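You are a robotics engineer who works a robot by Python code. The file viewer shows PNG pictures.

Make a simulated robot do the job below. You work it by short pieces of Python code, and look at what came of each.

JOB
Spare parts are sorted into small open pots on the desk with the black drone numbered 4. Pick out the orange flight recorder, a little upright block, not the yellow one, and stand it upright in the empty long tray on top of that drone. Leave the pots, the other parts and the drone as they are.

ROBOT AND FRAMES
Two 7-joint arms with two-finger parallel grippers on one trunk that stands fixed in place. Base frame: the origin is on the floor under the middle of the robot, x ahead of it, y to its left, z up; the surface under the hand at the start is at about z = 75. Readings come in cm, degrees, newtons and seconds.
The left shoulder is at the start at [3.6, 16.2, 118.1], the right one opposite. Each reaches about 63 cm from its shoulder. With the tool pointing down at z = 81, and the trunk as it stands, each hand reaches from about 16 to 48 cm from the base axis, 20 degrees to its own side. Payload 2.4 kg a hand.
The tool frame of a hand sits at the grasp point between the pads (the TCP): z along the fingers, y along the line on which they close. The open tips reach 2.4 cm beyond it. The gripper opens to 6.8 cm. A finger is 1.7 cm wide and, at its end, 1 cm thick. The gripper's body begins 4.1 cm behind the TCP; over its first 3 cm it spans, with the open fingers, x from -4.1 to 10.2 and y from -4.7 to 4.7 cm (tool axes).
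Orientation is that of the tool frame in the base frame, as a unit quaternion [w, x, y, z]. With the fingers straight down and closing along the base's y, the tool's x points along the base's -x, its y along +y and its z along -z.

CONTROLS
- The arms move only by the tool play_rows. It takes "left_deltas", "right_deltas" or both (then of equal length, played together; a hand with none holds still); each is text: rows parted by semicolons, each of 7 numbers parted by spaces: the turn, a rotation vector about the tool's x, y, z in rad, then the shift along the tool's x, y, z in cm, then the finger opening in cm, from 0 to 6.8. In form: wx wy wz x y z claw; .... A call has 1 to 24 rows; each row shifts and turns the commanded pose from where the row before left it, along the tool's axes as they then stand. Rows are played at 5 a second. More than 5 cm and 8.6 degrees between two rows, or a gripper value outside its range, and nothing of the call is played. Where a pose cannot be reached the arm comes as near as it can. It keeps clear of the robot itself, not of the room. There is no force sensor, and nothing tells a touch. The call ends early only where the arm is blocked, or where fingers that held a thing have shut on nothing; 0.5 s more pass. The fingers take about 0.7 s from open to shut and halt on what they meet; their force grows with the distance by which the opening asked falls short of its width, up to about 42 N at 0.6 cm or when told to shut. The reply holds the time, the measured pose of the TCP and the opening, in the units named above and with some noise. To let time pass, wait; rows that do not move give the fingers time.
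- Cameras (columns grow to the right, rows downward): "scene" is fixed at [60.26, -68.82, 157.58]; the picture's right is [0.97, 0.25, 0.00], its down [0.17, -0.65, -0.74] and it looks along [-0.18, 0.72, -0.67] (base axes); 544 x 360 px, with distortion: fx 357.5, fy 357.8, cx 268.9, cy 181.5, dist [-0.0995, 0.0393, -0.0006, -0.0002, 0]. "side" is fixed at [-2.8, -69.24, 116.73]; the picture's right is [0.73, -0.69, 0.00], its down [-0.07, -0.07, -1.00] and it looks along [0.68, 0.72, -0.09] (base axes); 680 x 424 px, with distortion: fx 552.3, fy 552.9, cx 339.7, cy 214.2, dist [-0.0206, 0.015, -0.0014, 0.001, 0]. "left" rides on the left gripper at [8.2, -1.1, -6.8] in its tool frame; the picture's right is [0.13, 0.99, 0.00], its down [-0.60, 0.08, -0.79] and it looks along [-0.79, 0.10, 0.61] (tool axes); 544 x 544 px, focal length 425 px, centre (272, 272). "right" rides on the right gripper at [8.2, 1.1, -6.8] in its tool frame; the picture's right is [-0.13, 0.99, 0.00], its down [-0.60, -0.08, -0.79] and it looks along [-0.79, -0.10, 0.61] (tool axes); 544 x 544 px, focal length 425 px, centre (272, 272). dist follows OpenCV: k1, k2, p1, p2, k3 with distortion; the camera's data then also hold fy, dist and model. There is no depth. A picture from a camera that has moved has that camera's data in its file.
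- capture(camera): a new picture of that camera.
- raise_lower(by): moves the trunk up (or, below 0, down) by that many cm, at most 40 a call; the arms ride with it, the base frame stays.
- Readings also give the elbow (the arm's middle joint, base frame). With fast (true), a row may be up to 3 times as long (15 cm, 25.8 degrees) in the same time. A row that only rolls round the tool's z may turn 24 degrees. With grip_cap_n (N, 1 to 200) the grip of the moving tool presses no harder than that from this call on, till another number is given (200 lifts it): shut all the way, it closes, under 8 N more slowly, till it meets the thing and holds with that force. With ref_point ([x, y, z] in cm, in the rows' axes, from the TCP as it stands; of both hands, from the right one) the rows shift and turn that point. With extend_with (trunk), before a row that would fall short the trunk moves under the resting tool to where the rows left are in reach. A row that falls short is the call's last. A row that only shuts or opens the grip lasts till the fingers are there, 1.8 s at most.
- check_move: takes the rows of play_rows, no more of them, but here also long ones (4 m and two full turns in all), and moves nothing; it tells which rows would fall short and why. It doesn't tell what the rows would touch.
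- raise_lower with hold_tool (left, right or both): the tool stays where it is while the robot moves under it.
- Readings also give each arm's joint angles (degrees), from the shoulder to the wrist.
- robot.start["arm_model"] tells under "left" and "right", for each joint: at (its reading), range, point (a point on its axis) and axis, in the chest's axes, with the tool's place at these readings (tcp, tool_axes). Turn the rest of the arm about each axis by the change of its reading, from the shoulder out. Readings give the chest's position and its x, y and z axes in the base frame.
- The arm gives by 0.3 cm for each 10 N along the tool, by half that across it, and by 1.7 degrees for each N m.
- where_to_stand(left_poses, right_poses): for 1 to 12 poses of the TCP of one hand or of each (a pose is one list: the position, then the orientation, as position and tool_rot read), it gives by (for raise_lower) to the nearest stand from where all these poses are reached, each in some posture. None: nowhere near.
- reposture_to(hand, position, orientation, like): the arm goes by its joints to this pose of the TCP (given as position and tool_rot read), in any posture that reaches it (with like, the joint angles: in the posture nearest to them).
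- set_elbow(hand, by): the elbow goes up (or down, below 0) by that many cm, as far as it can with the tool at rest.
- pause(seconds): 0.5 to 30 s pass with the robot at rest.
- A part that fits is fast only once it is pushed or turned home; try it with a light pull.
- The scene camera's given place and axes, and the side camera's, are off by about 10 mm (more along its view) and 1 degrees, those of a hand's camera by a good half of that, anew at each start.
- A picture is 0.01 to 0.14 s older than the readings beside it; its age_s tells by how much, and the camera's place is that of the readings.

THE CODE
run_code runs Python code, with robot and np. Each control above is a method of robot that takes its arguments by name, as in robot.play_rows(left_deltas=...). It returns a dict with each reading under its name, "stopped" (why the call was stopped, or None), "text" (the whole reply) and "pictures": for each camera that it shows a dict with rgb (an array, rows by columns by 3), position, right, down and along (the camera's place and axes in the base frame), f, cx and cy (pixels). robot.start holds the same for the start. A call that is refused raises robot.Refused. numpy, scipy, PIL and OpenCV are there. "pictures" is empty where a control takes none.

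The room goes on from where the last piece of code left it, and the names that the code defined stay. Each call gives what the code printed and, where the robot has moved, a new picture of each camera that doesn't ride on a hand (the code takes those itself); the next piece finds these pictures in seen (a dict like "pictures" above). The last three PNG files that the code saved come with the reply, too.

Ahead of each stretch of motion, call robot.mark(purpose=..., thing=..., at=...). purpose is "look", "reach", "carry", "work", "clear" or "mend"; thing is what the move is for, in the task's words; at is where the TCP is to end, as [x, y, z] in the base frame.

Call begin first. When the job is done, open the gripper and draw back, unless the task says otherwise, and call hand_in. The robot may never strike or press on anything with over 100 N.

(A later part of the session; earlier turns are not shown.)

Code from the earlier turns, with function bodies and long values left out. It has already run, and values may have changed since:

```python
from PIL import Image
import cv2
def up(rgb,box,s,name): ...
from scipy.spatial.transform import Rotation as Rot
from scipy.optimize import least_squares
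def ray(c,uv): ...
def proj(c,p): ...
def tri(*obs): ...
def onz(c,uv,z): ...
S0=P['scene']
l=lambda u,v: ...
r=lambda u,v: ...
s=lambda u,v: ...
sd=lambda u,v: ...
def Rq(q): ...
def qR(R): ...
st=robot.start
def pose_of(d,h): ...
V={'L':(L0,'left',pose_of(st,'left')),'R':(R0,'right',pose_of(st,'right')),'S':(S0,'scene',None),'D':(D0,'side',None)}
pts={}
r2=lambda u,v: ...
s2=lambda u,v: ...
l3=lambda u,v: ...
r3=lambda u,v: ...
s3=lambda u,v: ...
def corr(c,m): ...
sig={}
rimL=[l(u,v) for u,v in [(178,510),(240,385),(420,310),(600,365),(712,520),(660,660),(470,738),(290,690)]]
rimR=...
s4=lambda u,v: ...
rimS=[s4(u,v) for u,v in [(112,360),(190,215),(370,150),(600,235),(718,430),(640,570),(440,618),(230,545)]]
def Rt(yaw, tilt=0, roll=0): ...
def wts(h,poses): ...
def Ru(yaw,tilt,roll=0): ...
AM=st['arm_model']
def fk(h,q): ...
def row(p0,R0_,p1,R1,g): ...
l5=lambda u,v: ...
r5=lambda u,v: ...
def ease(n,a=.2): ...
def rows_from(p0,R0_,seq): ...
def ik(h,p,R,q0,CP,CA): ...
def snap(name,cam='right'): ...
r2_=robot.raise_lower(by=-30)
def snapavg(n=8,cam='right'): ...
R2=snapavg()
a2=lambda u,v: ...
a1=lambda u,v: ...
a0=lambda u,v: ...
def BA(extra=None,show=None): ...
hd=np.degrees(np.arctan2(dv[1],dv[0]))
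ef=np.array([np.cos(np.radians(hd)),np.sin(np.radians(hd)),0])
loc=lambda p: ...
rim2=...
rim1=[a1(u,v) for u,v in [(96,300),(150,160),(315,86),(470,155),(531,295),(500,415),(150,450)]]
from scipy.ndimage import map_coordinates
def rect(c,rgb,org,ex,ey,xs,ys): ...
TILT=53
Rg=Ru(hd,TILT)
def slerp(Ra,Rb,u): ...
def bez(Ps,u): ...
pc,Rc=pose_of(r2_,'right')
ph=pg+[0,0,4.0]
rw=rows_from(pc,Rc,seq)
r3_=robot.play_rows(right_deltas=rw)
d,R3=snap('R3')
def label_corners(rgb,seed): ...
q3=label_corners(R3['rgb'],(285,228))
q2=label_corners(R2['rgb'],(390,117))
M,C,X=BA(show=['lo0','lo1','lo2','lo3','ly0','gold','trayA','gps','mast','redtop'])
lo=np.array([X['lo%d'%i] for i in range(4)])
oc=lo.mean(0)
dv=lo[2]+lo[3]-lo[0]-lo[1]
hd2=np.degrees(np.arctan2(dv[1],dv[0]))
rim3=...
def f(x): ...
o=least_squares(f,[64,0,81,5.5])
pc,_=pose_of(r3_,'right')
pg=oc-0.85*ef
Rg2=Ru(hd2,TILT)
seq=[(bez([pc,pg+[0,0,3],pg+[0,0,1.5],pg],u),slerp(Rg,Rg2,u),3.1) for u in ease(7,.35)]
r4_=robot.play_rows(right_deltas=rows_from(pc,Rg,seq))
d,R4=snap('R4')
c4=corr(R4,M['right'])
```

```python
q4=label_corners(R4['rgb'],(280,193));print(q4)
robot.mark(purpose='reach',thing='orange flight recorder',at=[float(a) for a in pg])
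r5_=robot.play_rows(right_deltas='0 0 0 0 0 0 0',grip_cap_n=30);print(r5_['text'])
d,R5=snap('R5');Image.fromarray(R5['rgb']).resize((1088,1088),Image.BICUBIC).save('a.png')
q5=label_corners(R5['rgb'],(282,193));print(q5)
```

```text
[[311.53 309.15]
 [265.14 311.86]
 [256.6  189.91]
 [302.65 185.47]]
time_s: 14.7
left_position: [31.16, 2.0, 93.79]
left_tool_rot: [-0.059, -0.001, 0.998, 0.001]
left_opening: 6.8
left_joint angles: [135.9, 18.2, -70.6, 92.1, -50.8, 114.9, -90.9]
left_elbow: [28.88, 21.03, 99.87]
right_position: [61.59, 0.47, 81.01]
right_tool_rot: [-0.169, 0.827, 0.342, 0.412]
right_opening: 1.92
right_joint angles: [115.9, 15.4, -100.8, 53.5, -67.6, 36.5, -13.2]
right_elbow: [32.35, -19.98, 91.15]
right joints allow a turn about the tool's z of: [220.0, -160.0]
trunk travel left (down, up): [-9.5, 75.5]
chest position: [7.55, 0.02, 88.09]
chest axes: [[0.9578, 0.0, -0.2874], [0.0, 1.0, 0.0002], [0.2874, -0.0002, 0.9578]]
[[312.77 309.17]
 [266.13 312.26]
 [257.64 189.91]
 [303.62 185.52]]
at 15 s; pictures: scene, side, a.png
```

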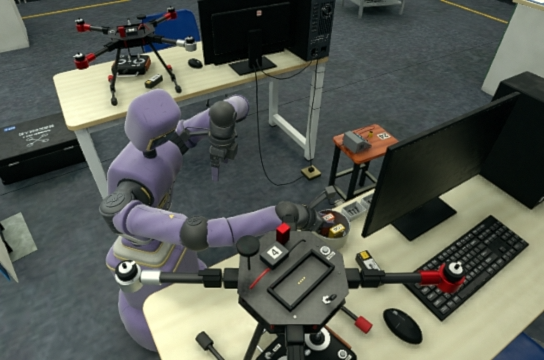

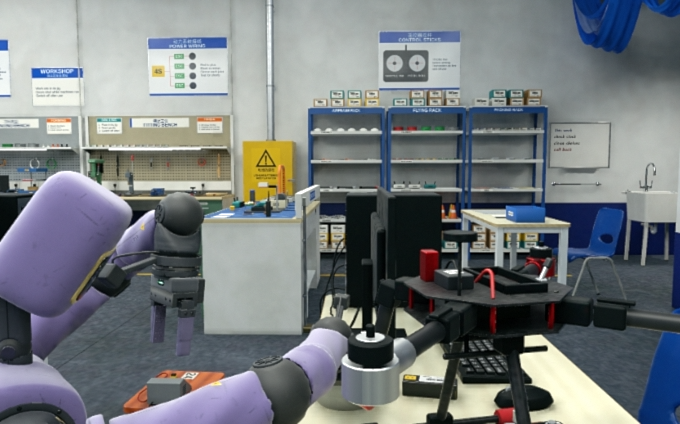

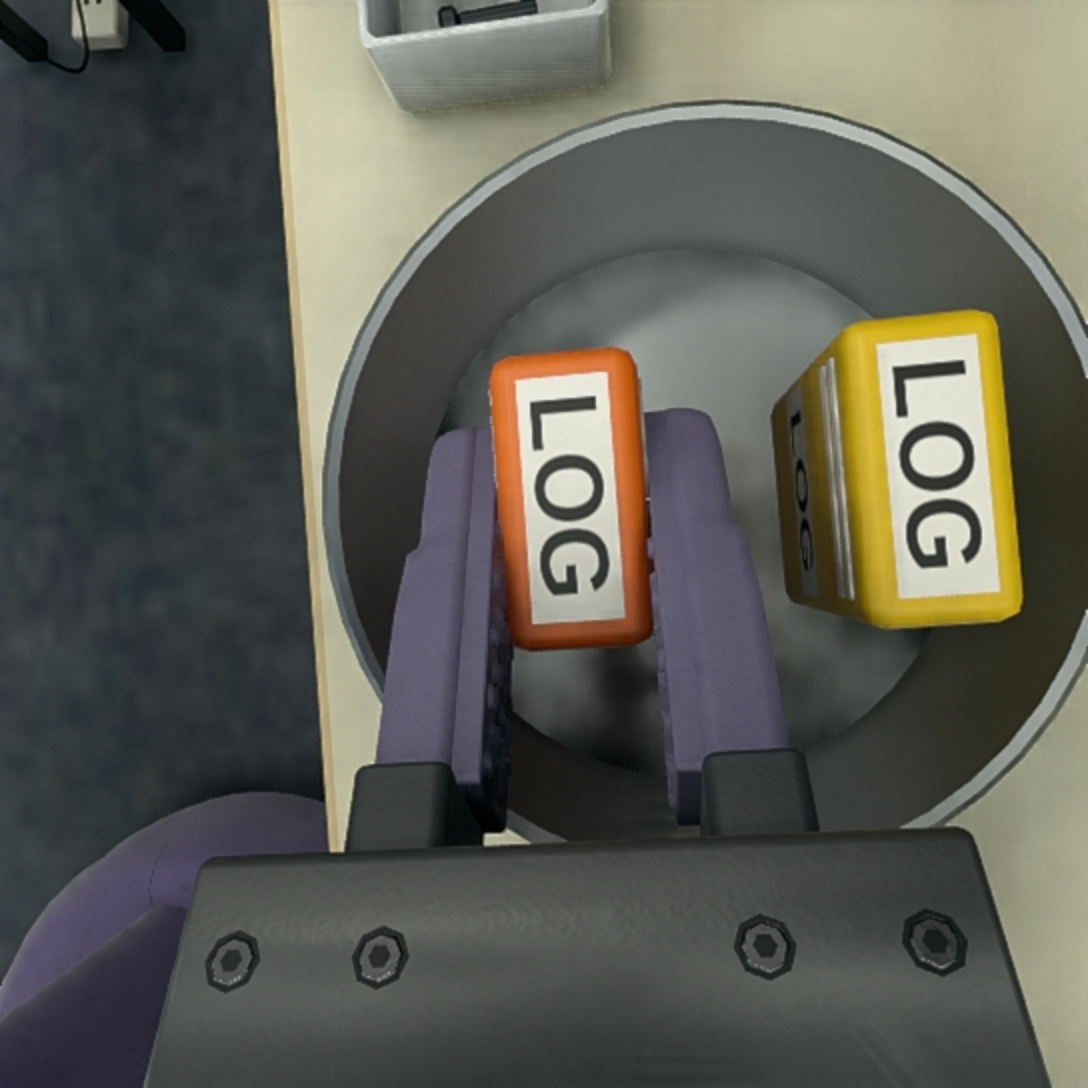

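```python
pc,Rgrasp=pose_of(r5_,'right'); pgrasp=pc.copy()
pl=np.array([56,0,90.5])
seq=[(bez([pc,pc+[0,0,7],pc+[0,0,9],pl],u),Rg2,0) for u in ease(11,.3)]
rw=rows_from(pc,Rg2,seq);ck=robot.check_move(right_deltas=rw)['text'];print(ck);assert 'every' in ck
robot.mark(purpose='carry',thing='orange flight recorder',at=[56,0,90.5])
r6_=robot.play_rows(right_deltas=rw);print(r6_['stopped'],r6_['right_position'],r6_['right_opening'])
d,R6=snap('R6');q6=label_corners(R6['rgb'],(282,193));print(q6-q5)
if r6_['stopped'] is None and abs(q6-q5).max()<6:
    robot.mark(purpose='carry',thing='orange flight recorder',at=[56,0,118.5])
    r7_=robot.raise_lower(by=28);print(r7_['text'])
    d,R7=snap('R7');Image.fromarray(np.hstack([R6['rgb'],R7['rgb']])).save('a.png')
    print(label_corners(R7['rgb'],(282,193))-q5)
```

```text
rows 11 max deg 0.0 cm 1.7
every row is in reach
None [56.05, 0.02, 90.4] 1.92
[[-0.1   0.01]
 [ 0.02 -0.12]
 [ 0.   -0.11]
 [ 0.01 -0.12]]
time_s: 22.0
left_position: [31.28, 2.05, 121.64]
left_tool_rot: [-0.06, 0.0, 0.998, 0.0]
left_opening: 6.8
left_joint angles: [125.1, 15.5, -79.0, 78.4, -55.8, 115.0, -105.6]
left_elbow: [24.03, 20.26, 128.63]
right_position: [56.2, 0.18, 118.34]
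right_tool_rot: [-0.17, 0.826, 0.344, 0.413]
right_opening: 1.92
right_joint angles: [108.6, 12.1, -83.9, 44.4, -75.4, 54.1, -13.8]
right_elbow: [26.68, -18.8, 121.97]
trunk travel left (down, up): [-37.5, 47.5]
chest position: [2.51, 0.05, 116.04]
chest axes: [[0.9968, 0.0, -0.0804], [0.0, 1.0, 0.0001], [0.0804, -0.0001, 0.9968]]
[[ 0.05  0.11]
 [ 0.09 -0.26]
 [-0.02 -0.19]
 [-0.02  0.02]]
at 22 s; pictures: scene, side, a.png
```

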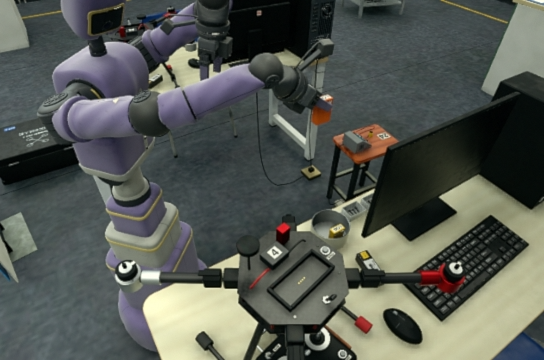

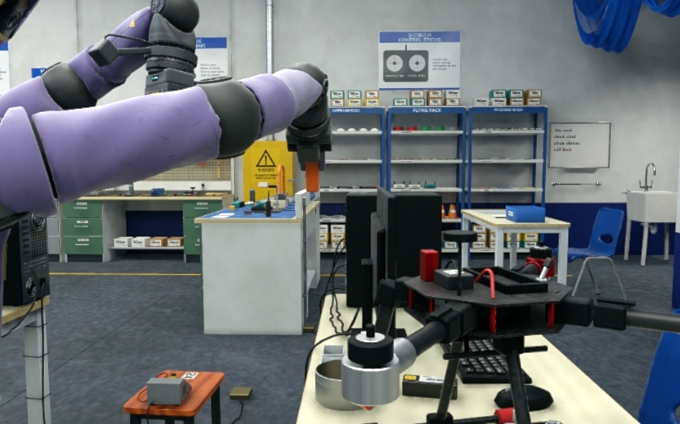

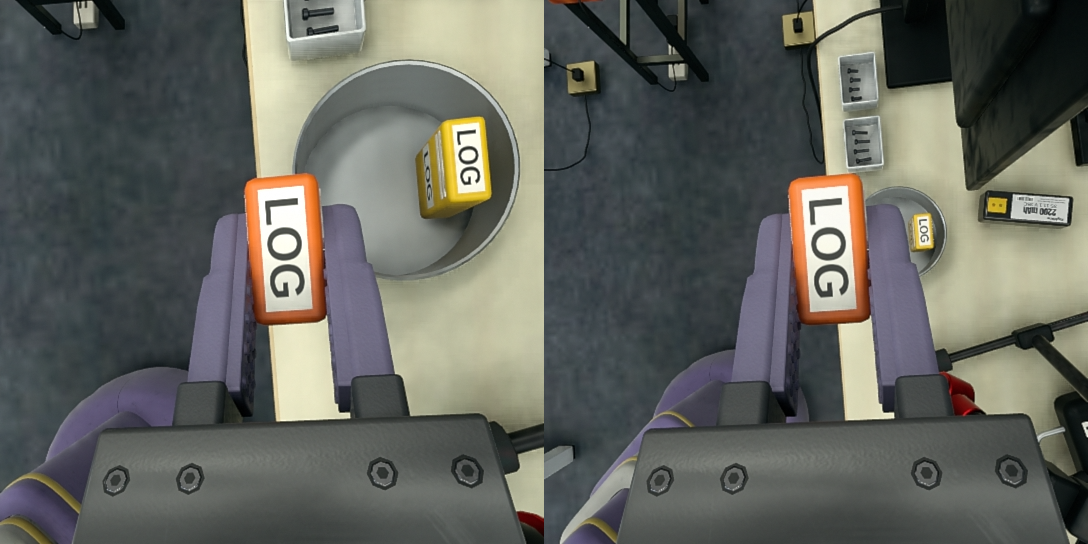

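```python
S7,D7=seen['scene'],seen['side']
V['R4']=(R4,'right',pose_of(r4_,'right'));V['R5']=(R5,'right',pose_of(r5_,'right'));V['R6']=(R6,'right',pose_of(r6_,'right'));V['R7']=(R7,'right',pose_of(r7_,'right'))
for i in range(4): pts['lo%d'%i]['R4']=tuple(q4[i])
for k,c,seed in (('R4',R4,(460,175)),('R5',R5,(462,175)),('R6',R6,(465,127)),('R2',R2,(480,107))):
    q=label_corners(c['rgb'],seed)
    for i in range(4): pts['ly%d'%i][k]=tuple(q[i])
pts['batt']['R7']=(997-544,205);pts['sock']['R7']=(799-544,29)
HT=-31.0
th=np.radians(HT+90);tl=np.array([np.cos(th),np.sin(th),0]);tc=np.array([tl[1],-tl[0],0])
tray=np.array([59.33,-33.3,102.0])
ph=tray+2*tl-0.97*tc;ph[2]=112.5
pc,Rc=pose_of(r7_,'right')
seq=[(bez([pc,[60.5,-12,117.5],[60.5,-29,116],ph],u),Ru(hd2+(HT-hd2)*u,TILT),0) for u in ease(18,.25)]
rw=rows_from(pc,Rg2,seq);ck=robot.check_move(right_deltas=rw+';'+row(ph,seq[-1][1],ph-[0,0,5],seq[-1][1],0))['text'];print(ck,ph)
sh=np.array([3.97,-16.05,115.95]);print([round(np.linalg.norm(p-16.6*R.apply([0,0,1])-sh),1) for p,R,g in seq])
assert 'every' in ck
robot.mark(purpose='carry',thing='orange flight recorder',at=[float(a) for a in ph])
r8_=robot.play_rows(right_deltas=rw);print(r8_['text'])
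d,R8=snap('R8')
def bright(rgb,g=.6): return (255*(rgb/255.)**g).astype(np.uint8)
Image.fromarray(bright(R8['rgb'])).resize((1088,1088),Image.BICUBIC).save('a.png')
print(label_corners(R8['rgb'],(282,193))-q5)
```

```text
rows 18 max deg 5.2 cm 2.8
every row is in reach [ 59.53 -31.09 112.5 ]
[np.float64(45.1), np.float64(45.0), np.float64(44.8), np.float64(44.6), np.float64(44.4), np.float64(44.3), np.float64(44.2), np.float64(44.2), np.float64(44.2), np.float64(44.3), np.float64(44.5), np.float64(44.6), np.float64(44.8), np.float64(45.0), np.float64(45.2), np.float64(45.3), np.float64(45.4), np.float64(45.4)]
time_s: 25.7
left_position: [31.32, 1.85, 121.74]
left_tool_rot: [-0.06, -0.001, 0.998, 0.001]
left_opening: 6.8
left_joint angles: [125.2, 15.5, -79.0, 78.4, -55.7, 115.0, -105.5]
left_elbow: [23.77, 20.12, 128.71]
right_position: [59.34, -31.31, 112.88]
right_tool_rot: [0.116, 0.864, -0.235, 0.43]
right_opening: 0.08
right_joint angles: [109.6, 30.1, -107.6, 42.3, -113.6, 55.2, 52.8]
right_elbow: [25.51, -25.93, 121.15]
right joints allow a turn about the tool's z of: [120.0, -220.0]
trunk travel left (down, up): [-37.4, 47.5]
chest position: [2.42, -0.18, 116.11]
chest axes: [[0.9968, 0.0001, -0.0802], [0.0, 1.0, 0.0012], [0.0802, -0.0012, 0.9968]]
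stopped in row 18 (right hand): the held thing left the tool; the commanded pose is now the measured one
Traceback (most recent call last):
  File "code26", line 23, in <module>
    print(label_corners(R8['rgb'],(282,193))-q5)
          ~~~~~~~~~~~~~^^^^^^^^^^^^^^^^^^^^^
  File "code22", line 5, in label_corners
    n,lab=cv2.connectedComponents(m); k=lab[int(seed[1]),int(seed[0])]; assert k>0
                                                                               ^^^
AssertionError
at 26 s; pictures: scene, side, a.png
```

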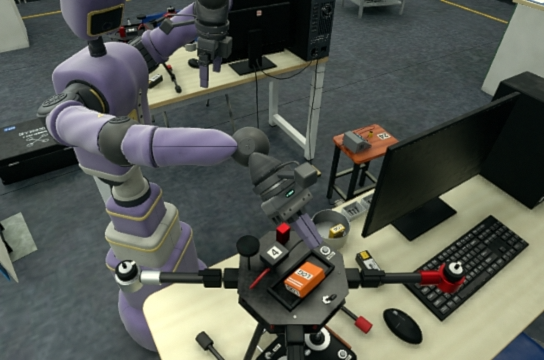

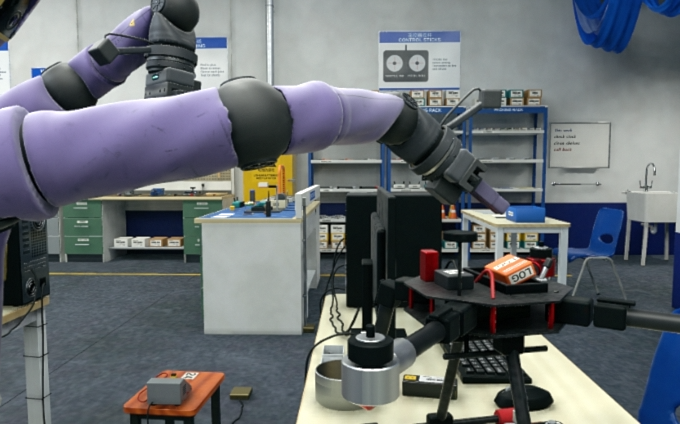

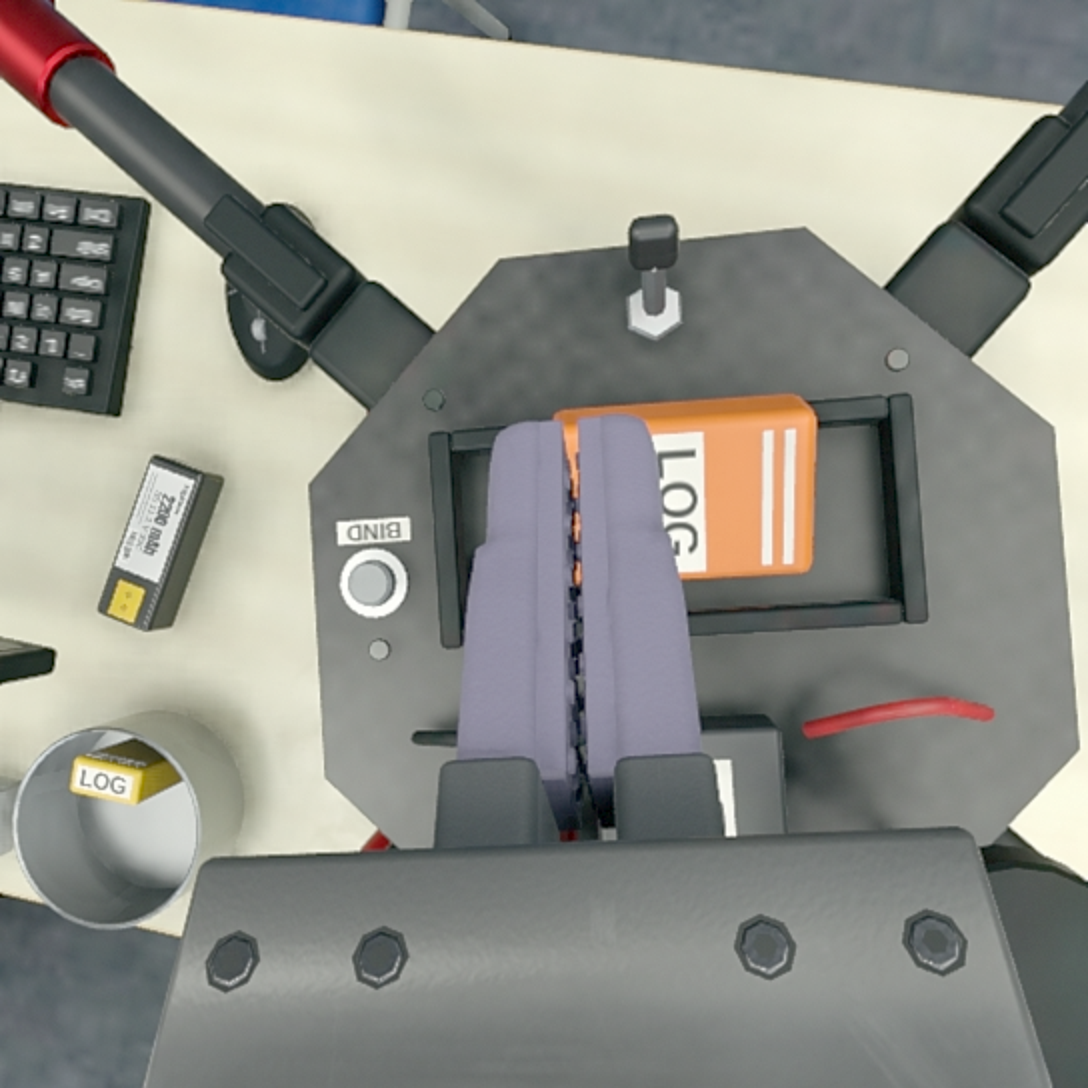

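```python
S8,D8=seen['scene'],seen['side']
up(bright(S8['rgb']),(225,120,365,320),6,'a.png')
up(bright(D8['rgb']),(380,80,580,310),5,'b.png')
up(bright(R8['rgb']),(200,170,480,340),4.5,'c.png')
```

```text
at 26 s; pictures: a.png, b.png, c.png
```

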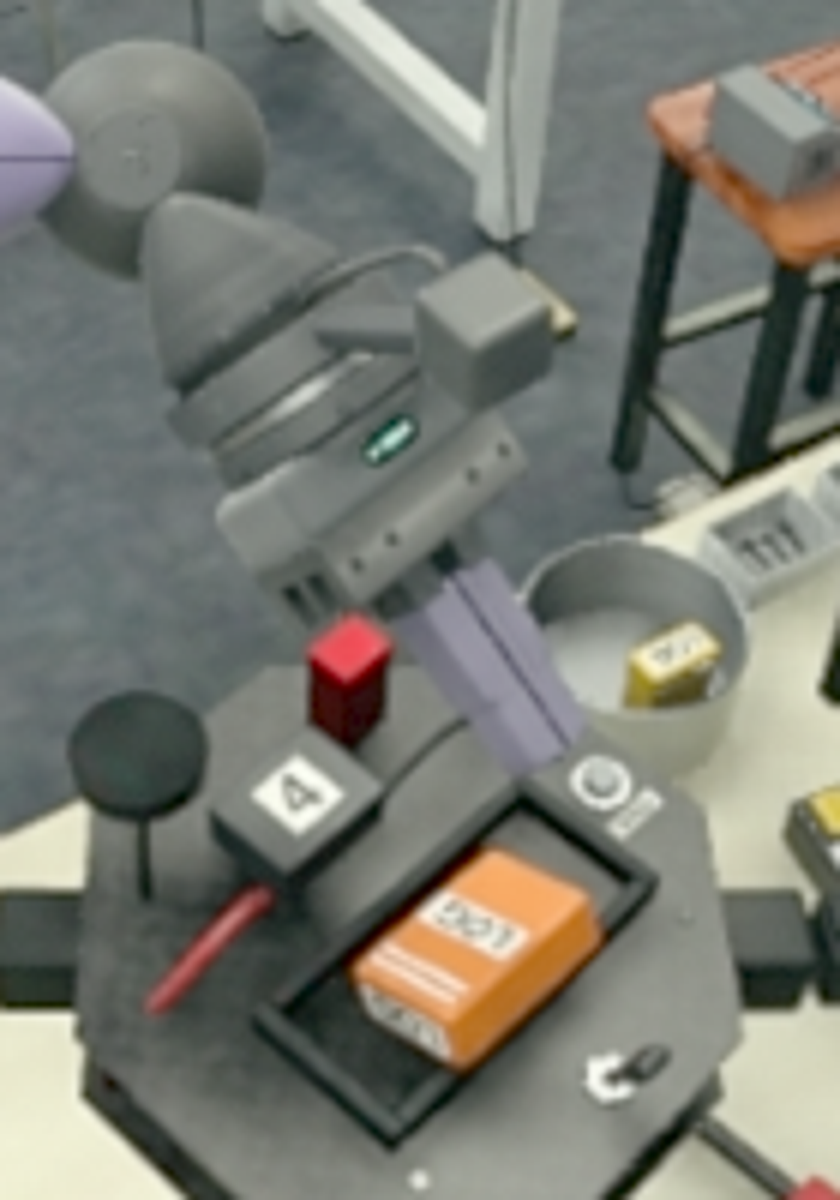

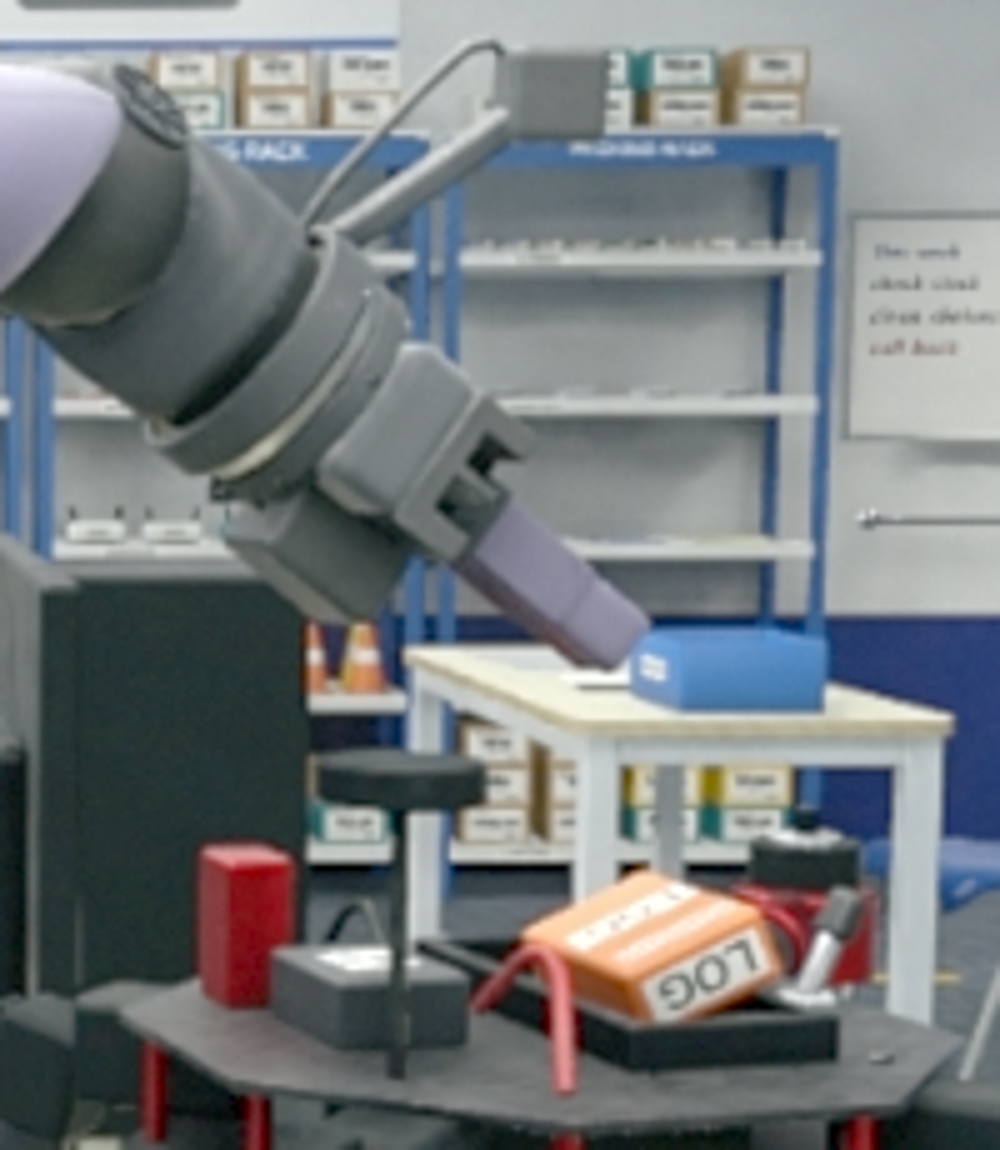

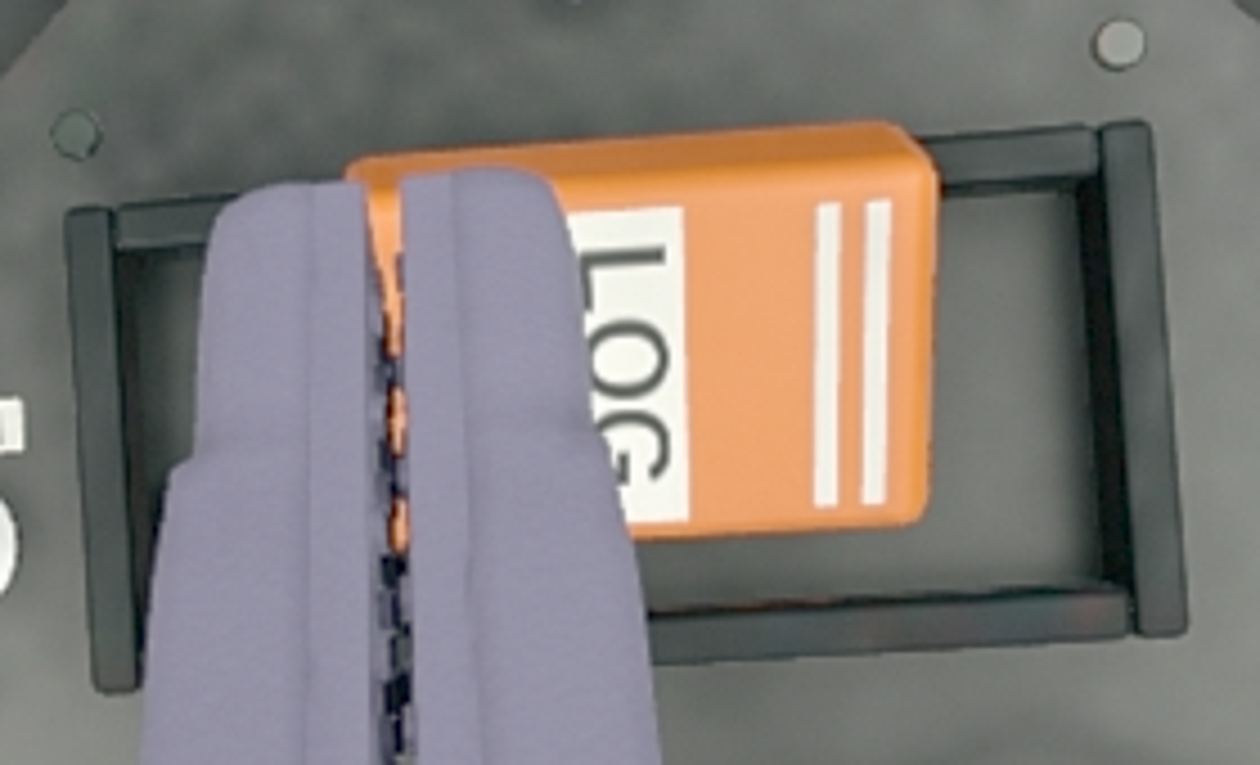

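```python
V['R8']=(R8,'right',pose_of(r8_,'right'))
a8=lambda u,v:(200+u/4.5,170+v/4.5); s8=lambda u,v:(225+u/6,120+v/6); d8=lambda u,v:(380+u/5,80+v/5)
pts['button']['R8']=(370/2,583/2);pts['switch']['R8']=(654/2,313/2);pts['wire']['R8']=(988/2,715/2);sig['wire']=1.5;pts['batt']['R8']=(126/2,601/2)
pts['trayA']['R8']=a8(64,209);sig['trayA']=1.0
pts['led1']={'R8':a8(1120,43),'S':s2(519,853),'D':d8(881,1055)}
pts['led2']={'R8':a8(75,134),'S':s2(873,500)}
pts['led3']={'R8':(378/2,650/2),'S':s2(703,284),'R':r2(790,600)}
pts['trayB']={'R8':a8(1153,119),'S':s2(487,797),'D':d8(838,1016)};sig['trayB']=1.0
pts['trayC']={'R8':a8(1189,635),'S':s2(297,630),'D':d8(630,1032)};sig['trayC']=1.0
pts['trayD']={'R8':a8(94,694),'S':s2(652,312)};sig['trayD']=1.0
pts['kb']['R8']=(152/2,198/2);sig['kb']=1.5
def ex(M,C,X): return [(X['tray'+a][2]-X['trayA'][2])/.03 for a in 'BCD']+[(X['led%d'%a][2]-X['led1'][2])/.03 for a in (2,3)]
M,C,X=BA(ex,show=['lo0','gold','trayA','trayB','trayC','trayD','gps','mast','redtop','four','led1','led2','led3','button','switch','switchtop','batt'])
T4=np.array([X['tray'+a] for a in 'ABCD']);tcen=T4.mean(0);dv=T4[0]+T4[3]-T4[1]-T4[2];HT=np.degrees(np.arctan2(dv[1],dv[0]))-90;print(tcen,HT)
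th=np.radians(HT+90);tl=np.array([np.cos(th),np.sin(th),0]);tc=np.array([tl[1],-tl[0],0]);ez=np.array([0,0,1.])
tloc=lambda p:np.array([(p-tcen)@tc,(p-tcen)@tl,p[2]]);tw=lambda a,b,z:np.array([tcen[0],tcen[1],z])+a*tc+b*tl
for n in ('trayA','trayB','trayC','trayD','gps','redtop','four','button','switch','switchtop','gold'):print(n,tloc(X[n]))
print('inner',[tloc(onz(C['R8'],a8(*uv),tcen[2])) for uv in ((160,248),(1030,180),(700,614),(1080,590),(122,450),(1118,400))])
print('box4',[tloc(onz(C['S'],s2(*uv),X['four'][2])) for uv in ((237,365),(378,250),(474,333),(340,445))])
print('red',[tloc(onz(C['R'],r2(*uv),X['redtop'][2])) for uv in ((740,463),(832,490),(790,549),(700,518))])
print('gps',[tloc(onz(C['R'],r2(*uv),X['gps'][2])) for uv in ((213,500),(326,417),(440,499),(326,581))],tloc(onz(C['R8'],(1040/2,858/2),X['gps'][2])))
```

```text
cost 47.58969090687131 425 204
{'left': array([ 0.72, -0.07, -0.27,  0.29, -0.03,  0.3 ]), 'right': array([-0.38, -0.6 , -0.66,  0.73, -0.27, -0.25]), 'scene': array([ 1.25, -0.49,  0.72, -0.83,  1.01,  0.14]), 'side': array([-0.29, -0.24, -0.95,  0.31,  0.12,  0.3 ])} [ 0.79  2.38  2.13 -4.91  2.72  1.5 ] [0.04 0.07 0.1  0.13 0.11 0.16]
{'L': array([-0.04, -0.04, -0.02,  0.04,  0.  ,  0.04]), 'R': array([-0.05, -0.02, -0.09,  0.04, -0.01, -0.07]), 'R1': array([-0.04, -0.03,  0.01,  0.01,  0.  ,  0.05]), 'R2': array([ 0.  ,  0.01,  0.03, -0.01,  0.01, -0.01]), 'R3': array([ 0.05, -0.04, -0.04, -0.  ,  0.02,  0.01]), 'R4': array([-0.06,  0.02, -0.04,  0.02, -0.02, -0.05]), 'R5': array([-0.05, -0.01, -0.03,  0.01, -0.01,  0.  ]), 'R6': array([ 0.06, -0.05,  0.  ,  0.02,  0.02,  0.01]), 'R7': array([ 0.01,  0.02,  0.01, -0.05,  0.  ,  0.  ]), 'R8': array([-0.03,  0.07, -0.03, -0.01, -0.03,  0.03])}
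batt [73.97 -6.63 77.7 ] [0.14 0.09 0.23] {'L': [0.5, 0.1], 'R': [-0.3, -0.3], 'S': [0.1, -0.4], 'D': [0.1, -0.4], 'R1': [-0.1, 0.0], 'R7': [0.0, 0.0], 'R8': [0.2, -0.2]}
four [ 53.72 -29.84 103.63] [0.12 0.09 0.15] {'R': [0.1, -0.3], 'S': [0.1, -0.0], 'D': [0.3, -0.3]}
redtop [ 54.29 -25.59 105.74] [0.12 0.09 0.14] {'R': [0.0, 0.2], 'S': [-0.2, -0.1], 'D': [0.0, 0.2]}
mast [ 49.83 -33.39 101.88] [0.11 0.09 0.15] {'R': [0.1, -0.2], 'S': [-0.1, -0.3], 'D': [0.4, -0.1]}
gps [ 49.84 -33.35 109.21] [0.11 0.09 0.13] {'R': [-0.2, 0.2], 'S': [0.0, -0.3], 'D': [-0.2, 0.3]}
button [ 62.7  -26.02 102.22] [0.12 0.08 0.17] {'R': [-0.4, -0.1], 'S': [0.0, 0.0], 'R8': [-0.2, 0.1]}
switch [ 64.23 -36.14 102.01] [0.13 0.09 0.17] {'R': [-0.0, -0.1], 'S': [-0.2, 0.1], 'D': [-0.7, 0.1], 'R8': [0.0, -0.3]}
switchtop [ 65.23 -36.73 104.48] [0.17 0.11 0.17] {'R': [0.2, 1.2], 'S': [-0.8, 0.3], 'D': [-0.3, 0.7]}
gold [ 59.52 -33.31 101.84] [0.16 0.1  0.19] {'R': [-0.2, -0.1], 'S': [0.3, -0.3]}
trayA [ 64.88 -29.65 102.85] [0.13 0.09 0.16] {'R': [0.9, -0.2], 'S': [0.5, -0.2], 'R8': [0.4, -0.1]}
lo0 [61.59 -0.36 81.17] [0.07 0.07 0.15] {'R2': [-0.2, -0.2], 'R': [0.1, -0.4], 'R3': [-0.1, 0.0], 'R4': [0.3, 0.0]}
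led1 [ 59.66 -40.39 101.89] [0.12 0.11 0.16] {'R8': [0.1, 0.1], 'S': [0.5, 0.3], 'D': [-0.1, -0.1]}
led2 [ 65.8  -30.13 101.89] [0.13 0.09 0.16] {'R8': [0.1, -0.0], 'S': [0.1, -0.2]}
led3 [ 61.15 -25.1  101.89] [0.11 0.08 0.16] {'R8': [-0.2, -0.0], 'S': [-0.1, -0.1], 'R': [-0.4, -0.3]}
trayB [ 58.77 -39.82 102.85] [0.13 0.11 0.16] {'R8': [-0.2, 0.4], 'S': [0.2, 0.2], 'D': [0.8, 0.1]}
trayC [ 54.07 -36.98 102.85] [0.12 0.1  0.16] {'R8': [0.0, 0.1], 'S': [0.1, -0.0], 'D': [0.3, -0.5]}
trayD [ 60.16 -26.82 102.85] [0.11 0.09 0.16] {'R8': [0.1, -0.0], 'S': [0.3, -0.4]}
[ 59.47 -33.32 102.85] -30.970133450700033
trayA [  2.75   5.93 102.85]
trayB [  2.75  -5.94 102.85]
trayC [ -2.75  -5.92 102.85]
trayD [ -2.75   5.93 102.85]
gps [ -8.24  -4.98 109.21]
redtop [ -8.42   3.96 105.74]
four [ -6.72   0.03 103.63]
button [ -0.99   7.92 102.22]
switch [  5.53   0.03 102.01]
switchtop [  6.69   0.04 104.48]
gold [  0.03   0.04 101.84]
inner [array([  2.22,   4.87, 102.85]), array([  2.22,  -4.63, 102.85]), array([ -2.23,  -0.84, 102.85]), array([ -2.2 ,  -4.84, 102.85]), array([ -0.03,   5.45, 102.85]), array([ -0.2 ,  -5.37, 102.85])]
box4 [array([ -8.13,  -2.45, 103.63]), array([ -8.12,   2.15, 103.63]), array([ -4.93,   1.99, 103.63]), array([ -5.  ,  -2.33, 103.63])]
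red [array([ -9.22,   2.94, 105.74]), array([ -9.33,   4.96, 105.74]), array([ -7.54,   5.  , 105.74]), array([ -7.58,   2.9 , 105.74])]
gps [array([ -7.44,  -6.79, 109.21]), array([-10.06,  -5.57, 109.21]), array([ -9.08,  -3.14, 109.21]), array([ -6.3 ,  -4.33, 109.21])] [ -6.11  -5.35 109.21]
at 26 s; pictures: none, as the robot has not moved
```

```python
def omask(rgb):
    h=cv2.cvtColor(rgb,cv2.COLOR_RGB2HSV);return (h[...,0]>4)&(h[...,0]<19)&(h[...,1]>120)&(h[...,2]>40)
# silhouette points of the block
sil={'R8':[a8(*p) for p in [(400,155),(600,139),(850,122),(915,140),(940,220),(935,350),(930,490),(880,527),(660,539),(346,176)]],
     'S':[s8(*p) for p in [(365,955),(420,902),(475,853),(520,858),(575,888),(594,915),(590,950),(530,1008),(470,1064),(430,1058),(375,1023),(357,992)]],
     'D':[d8(*p) for p in [(545,922),(625,876),(690,884),(745,904),(765,932),(779,968),(740,1000),(522,940)]]}
sph=np.array([[np.cos(a)*np.cos(b),np.sin(a)*np.cos(b),np.sin(b)] for a in np.linspace(0,np.pi/2,4) for b in np.linspace(0,np.pi/2,4)])
def rbox(h,r=.2):
    return np.concatenate([(np.array(h)-r+r*sph)*[a,b,c] for a in(-1,1) for b in(-1,1) for c in(-1,1)])
def bpose(x): # axes: W, H(top), T(up)
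    B=np.array([tc,-tl,-ez]).T
    return tw(*x[:3]),Rot.from_rotvec(ez*np.radians(x[4]))*Rot.from_rotvec(-tl*np.radians(x[3]))*Rot.from_matrix(B)
def silres(Cs,sil,Pw):
    r=[]
    for k,Ls in sil.items():
        hull=cv2.convexHull(proj(Cs[k],Pw).astype(np.float32))
        r+=[cv2.pointPolygonTest(hull,(float(u),float(v)),True) for u,v in Ls]
    return r
def f(x):
    p,R=bpose(x);return silres(C,sil,p+R.apply(rbox(x[5:8])))
o=least_squares(lambda d:f(d-1+[.5,0,103.5,20,0,2,3,1]),np.ones(8),diff_step=1e-2);bx=o.x-1+[.5,0,103.5,20,0,2,3,1];print(bx,o.fun)
pb,Rb=bpose(bx)
for a in(-1,1):
  for c in(-1,1): print(a,c,tloc(pb+Rb.apply([2*a,3,c])),tloc(pb+Rb.apply([2*a,-3,c])))
# gripper model
def boxes(w):
    B=[((-2.1,2.1),(-3.3,3.3),(-6,-4.1)),((-2.1,2.1),(-3.5,3.5),(-8.4,-6)),((-4.1,-2),(-2.1,2.1),(-8.4,-5.2))]
    for s_ in(-1,1):
        for xr,y0,y1,zr in (((-.85,.85),0,1.0,(.2,2.4)),((-.85,.85),0,1.3,(-3,.2)),((-.9,.9),.3,1.35,(-4.1,-3)),((-.9,.9),-1,1.35,(-5.6,-4.1))):
            B.append((xr,tuple(sorted((s_*(w/2+y0),s_*(w/2+y1)))),zr))
    return B
cyl=[(3.3,-10.3,-8.4),(3.55,-11.4,-10.3),(3.3,-16.6,-11.4)]
def draw(c,rgb,p,R,w,box,s_):
    im=np.array(Image.fromarray(bright(rgb)).crop(box).resize(((box[2]-box[0])*s_,(box[3]-box[1])*s_),Image.BICUBIC))
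    def ln(a,b,col):
        uv=(proj(c,p+R.apply(np.array([a,b],float)))-box[:2])*s_;cv2.line(im,tuple(map(int,uv[0])),tuple(map(int,uv[1])),col,1)
    for b in boxes(w):
        Vv=[(b[0][i],b[1][j],b[2][k]) for i in(0,1) for j in(0,1) for k in(0,1)]
        for i in range(8):
            for d_ in(1,2,4):
                if not i&d_: ln(Vv[i],Vv[i|d_],(255,255,0))
    for r_,z0,z1 in cyl:
        for z in(z0,z1):
            A=np.linspace(0,2*np.pi,33)
            for a,b in zip(A,A[1:]): ln((r_*np.cos(a),r_*np.sin(a),z),(r_*np.cos(b),r_*np.sin(b),z),(0,255,255))
    return Image.fromarray(im)
draw(C['D'],D8['rgb'],*pose_of(r8_,'right'),0.08,(380,80,530,230),7).save('a.png')
draw(C['S'],S0['rgb'],*pose_of(st,'right'),6.8,(110,0,220,160),7).save('b.png')
draw(C['D'],D7['rgb'],*pose_of(r7_,'right'),1.92,(265,80,360,200),8).save('c.png')
```

```text
[  0.78  -0.28 103.4   23.48  -0.66   1.97   2.97   1.05] [ 0.14 -0.26 -0.11 -0.08 -0.04  0.17  0.31  0.4   0.11 -0.1  -0.61 -1.08
 -1.05 -0.57  0.3  -0.24  0.2   0.2   0.44 -1.01 -0.32 -0.9   0.96 -0.02
 -0.39  0.15  0.36  0.27  0.24  0.59]
-1 -1 [ -1.49  -3.26 103.52] [ -1.42   2.74 103.52]
-1 1 [ -0.69  -3.27 101.68] [ -0.62   2.73 101.68]
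1 -1 [  2.18  -3.3  105.11] [  2.25   2.7  105.11]
1 1 [  2.98  -3.31 103.27] [  3.05   2.69 103.27]
at 26 s; pictures: a.png, b.png, c.png
```

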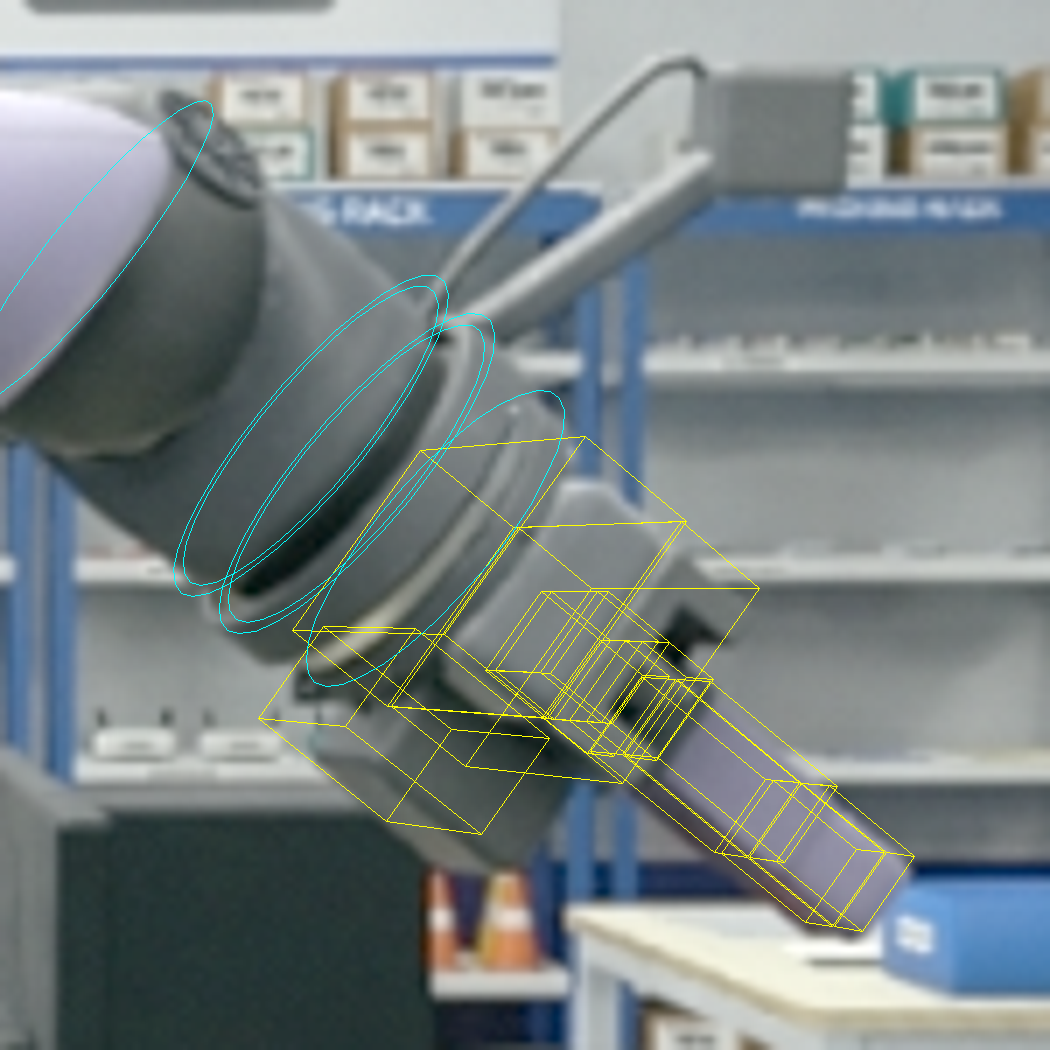

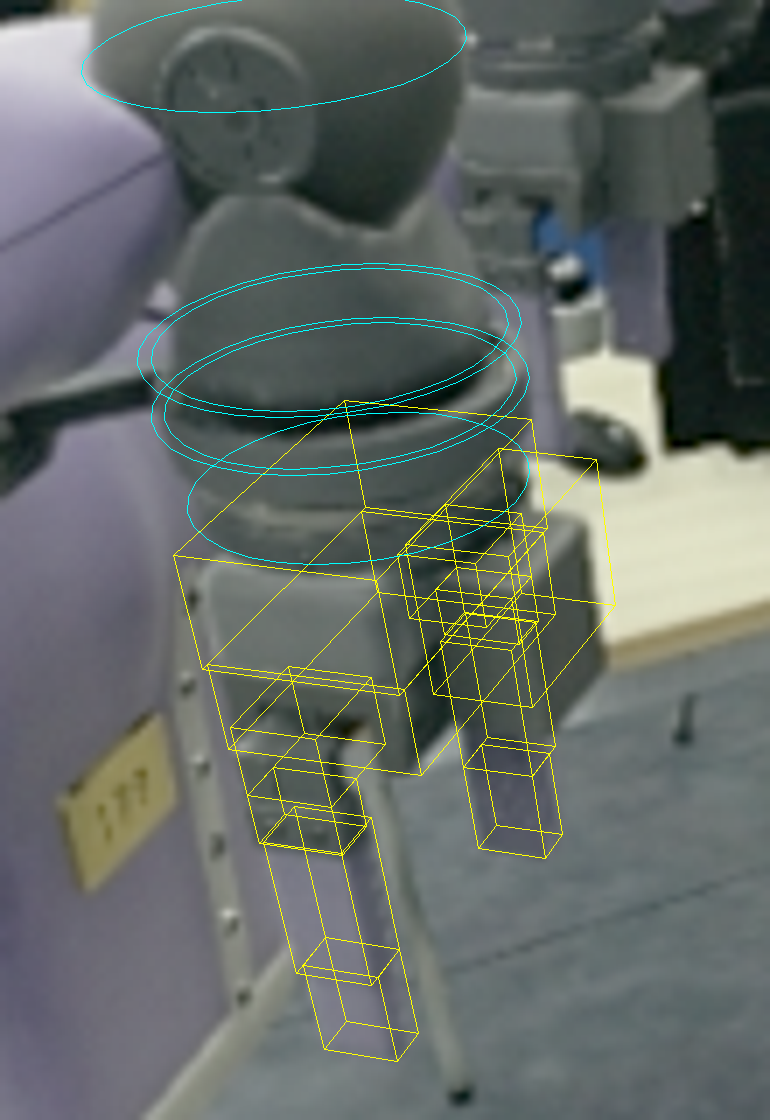

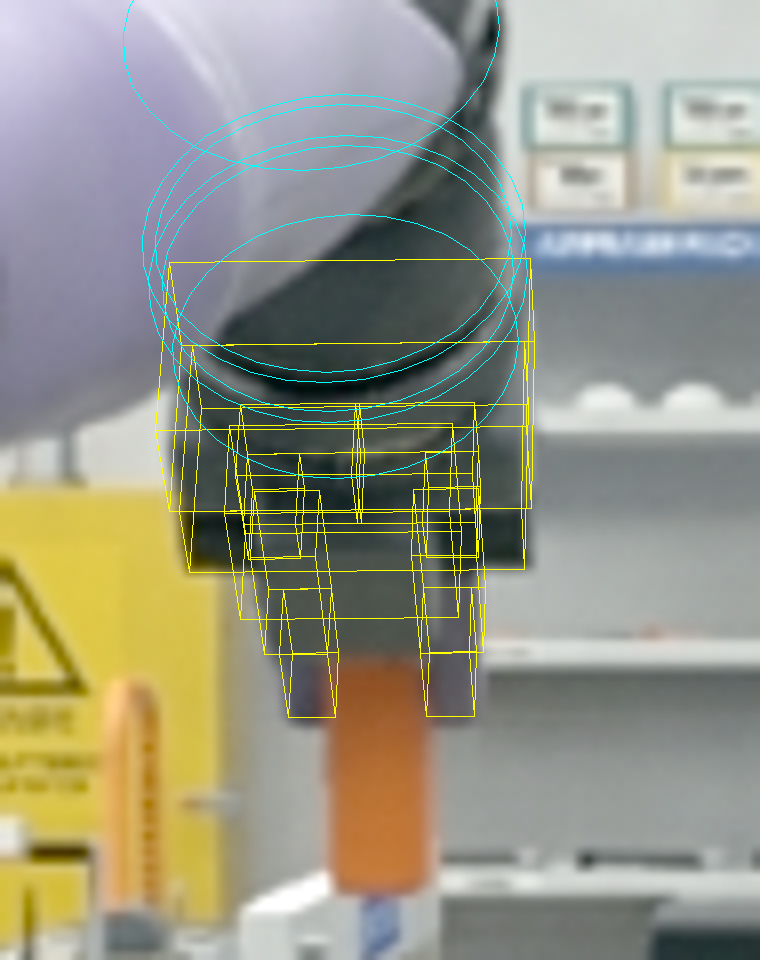

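```python
def boxes(w):
    B=[((-2.05,2.05),(-3.45,3.45),(-7.9,-4.1)),((-4.2,-2),(-1.75,1.75),(-7.8,-4.2)),((7.7,10.8),(-.5,2),(-9,-5.6))]
    for s_ in(-1,1):
        for xr,y0,y1,zr in (((-.85,.85),0,1.0,(.2,2.4)),((-.85,.85),0,1.3,(-3,.2)),((-.9,.9),.3,1.35,(-4.1,-3)),((-1.2,1.2),-1,1.35,(-5.4,-4.1))):
            B.append((xr,tuple(sorted((s_*(w/2+y0),s_*(w/2+y1)))),zr))
    return B
cyl=[(3.25,-9,-7.8),(3.5,-10.4,-9),(3.2,-19,-10.4)]
def gpts(w,h=.3):
    out=[]
    for b in boxes(w):
        ax=[np.linspace(lo_,hi_,max(2,int((hi_-lo_)/h)+2)) for lo_,hi_ in b];G=np.stack(np.meshgrid(*ax,indexing='ij'),-1)
        m=np.ones(G.shape[:3],bool);m[1:-1,1:-1,1:-1]=False;out.append(G[m])
    for r_,z0,z1 in cyl:
        A,Z=np.meshgrid(np.linspace(0,2*np.pi,int(20/h)),np.linspace(z0,z1,int((z1-z0)/h/1.5)+2));out.append(np.stack([r_*np.cos(A),r_*np.sin(A),Z],-1).reshape(-1,3))
    return np.concatenate(out)
def sbox(P,lo_,hi_):
    q=np.maximum(np.array(lo_)-P,P-np.array(hi_));return np.linalg.norm(np.maximum(q,0),axis=1)+np.minimum(q.max(1),0)
def scyl(P,c,r_,z0,z1):
    q=np.stack([np.linalg.norm(P[:,:2]-c,axis=1)-r_,np.maximum(z0-P[:,2],P[:,2]-z1)],1);return np.linalg.norm(np.maximum(q,0),axis=1)+np.minimum(q.max(1),0)
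def scap(P,a,b,r_):
    a,b=np.array(a,float),np.array(b,float);t=np.clip((P-a)@(b-a)/((b-a)@(b-a)),0,1);return np.linalg.norm(P-a-t[:,None]*(b-a),axis=1)-r_
def clear(Pw):
    P=np.stack([(Pw-tcen)@tc,(Pw-tcen)@tl,Pw[:,2]],1)
    return dict(gps=min(scyl(P,[-8.2,-4.98],2.05,108.3,109.25).min(),scyl(P,[-8.2,-4.98],.25,101,109).min()),box=sbox(P,[-8.15,-2.3,101],[-4.95,2.3,103.65]).min(),red=sbox(P,[-9.3,2.9,101],[-7.5,5,105.75]).min(),
      wall=min(sbox(P,a,b).min() for a,b in (([-2.75,-5.93,101],[-2.22,5.93,102.85]),([2.22,-5.93,101],[2.75,5.93,102.85]),([-2.75,5.4,101],[2.75,5.93,102.85]),([-2.75,-5.93,101],[2.75,-5.4,102.85]))),
      switch=scap(P,[5.5,0,102],[6.6,0,104.2],.6).min())
G68=gpts(6.8);bx[2]=103.45;pb,Rb=bpose(bx)
CP=np.array(r8_['chest position']);CA=np.array(r8_['chest axes']).T;sh=CP+CA@np.array(AM['right']['point'][1]);print(sh,CP+CA@fk('right',r8_['right_joint angles'])[0])
pad=np.array([[x,0,z] for x in np.linspace(-.8,.8,17) for z in np.linspace(-1.55,2.35,40)])
def evalg(x):
    p=tw(*x[:3]);R=Ru(HT+x[3],x[4],x[5]);Pw=p+R.apply(G68);c=clear(Pw)
    ar=[];gap=[];cen=[]
    for s_ in(-1,1):
        Q=Rb.inv().apply(p+R.apply(pad+[0,3.4*s_,0])-pb);dd=np.maximum(abs(Q[:,0])-2,abs(Q[:,2])-1)
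        wgt=1/(1+np.exp(dd/.04));ar.append(wgt.sum()*.01);gap.append((abs(Q[:,1])-3+np.maximum(dd,0)).min());cen.append((Q*wgt[:,None]).sum(0)/(wgt.sum()+1e-9))
    return c,ar,gap,np.linalg.norm(p-16.6*R.apply([0,0,1])-sh),cen
from scipy.optimize import minimize
for gmin,amin in ((.25,1.5),(.2,2.0),(.15,2.0),(.25,.9)):
    def cost(x):
        c,ar,gap,rc,_=evalg(x);return -min(c.values())+8*sum(max(0,gmin-g) for g in gap)+3*sum(max(0,amin-a) for a in ar)+3*max(0,rc-45.95)
    best=min((minimize(cost,x0,method='Nelder-Mead',options=dict(maxfev=500,initial_simplex=np.vstack([x0,x0+np.diag([.4,.2,.4,3,3,3])]))) for x0 in (np.array([-.5,-.1,105.3,-6,49,0.]),np.array([-1,0,105,-9,48,-5.]))),key=lambda o:o.fun)
    c,ar,gap,rc,cen=evalg(best.x);print(gmin,amin,best.x,{k:round(float(v),2) for k,v in c.items()},np.array(ar),np.array(gap),round(rc,2),cen)
```

```text
[  3.88 -16.25 116.  ] [ 58.83 -31.2  113.03]
0.25 1.5 [ -0.83  -0.09 104.81  -9.82  50.23  -6.39] {'gps': 0.39, 'box': 0.49, 'red': 0.39, 'wall': 0.65, 'switch': 4.36} [3.11 1.64] [0.25 0.34] 45.95 [array([-0.19, -3.36, -0.17]), array([-0.37,  3.44, -0.55])]
0.2 2.0 [ -0.51  -0.02 104.8   -8.29  51.47  -5.01] {'gps': 0.38, 'box': 0.38, 'red': 0.38, 'wall': 0.48, 'switch': 4.25} [3.22 2.  ] [0.39 0.22] 45.91 [array([ 0.11, -3.48, -0.15]), array([-0.07,  3.32, -0.46])]
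0.15 2.0 [ -0.73  -0.06 104.73  -8.72  50.1   -4.7 ] {'gps': 0.37, 'box': 0.45, 'red': 0.37, 'wall': 0.59, 'switch': 4.32} [3.19 2.  ] [0.33 0.26] 45.95 [array([-0.12, -3.43, -0.15]), array([-0.38,  3.37, -0.46])]
0.25 0.9 [ -0.58   0.01 105.13 -10.42  52.84 -10.64] {'gps': 0.47, 'box': 0.47, 'red': 0.47, 'wall': 0.6, 'switch': 4.37} [3.  0.9] [0.25 0.33] 45.89 [array([ 0.05, -3.43, -0.22]), array([ 0.22,  3.38, -0.72])]
at 26 s; pictures: none, as the robot has not moved
```

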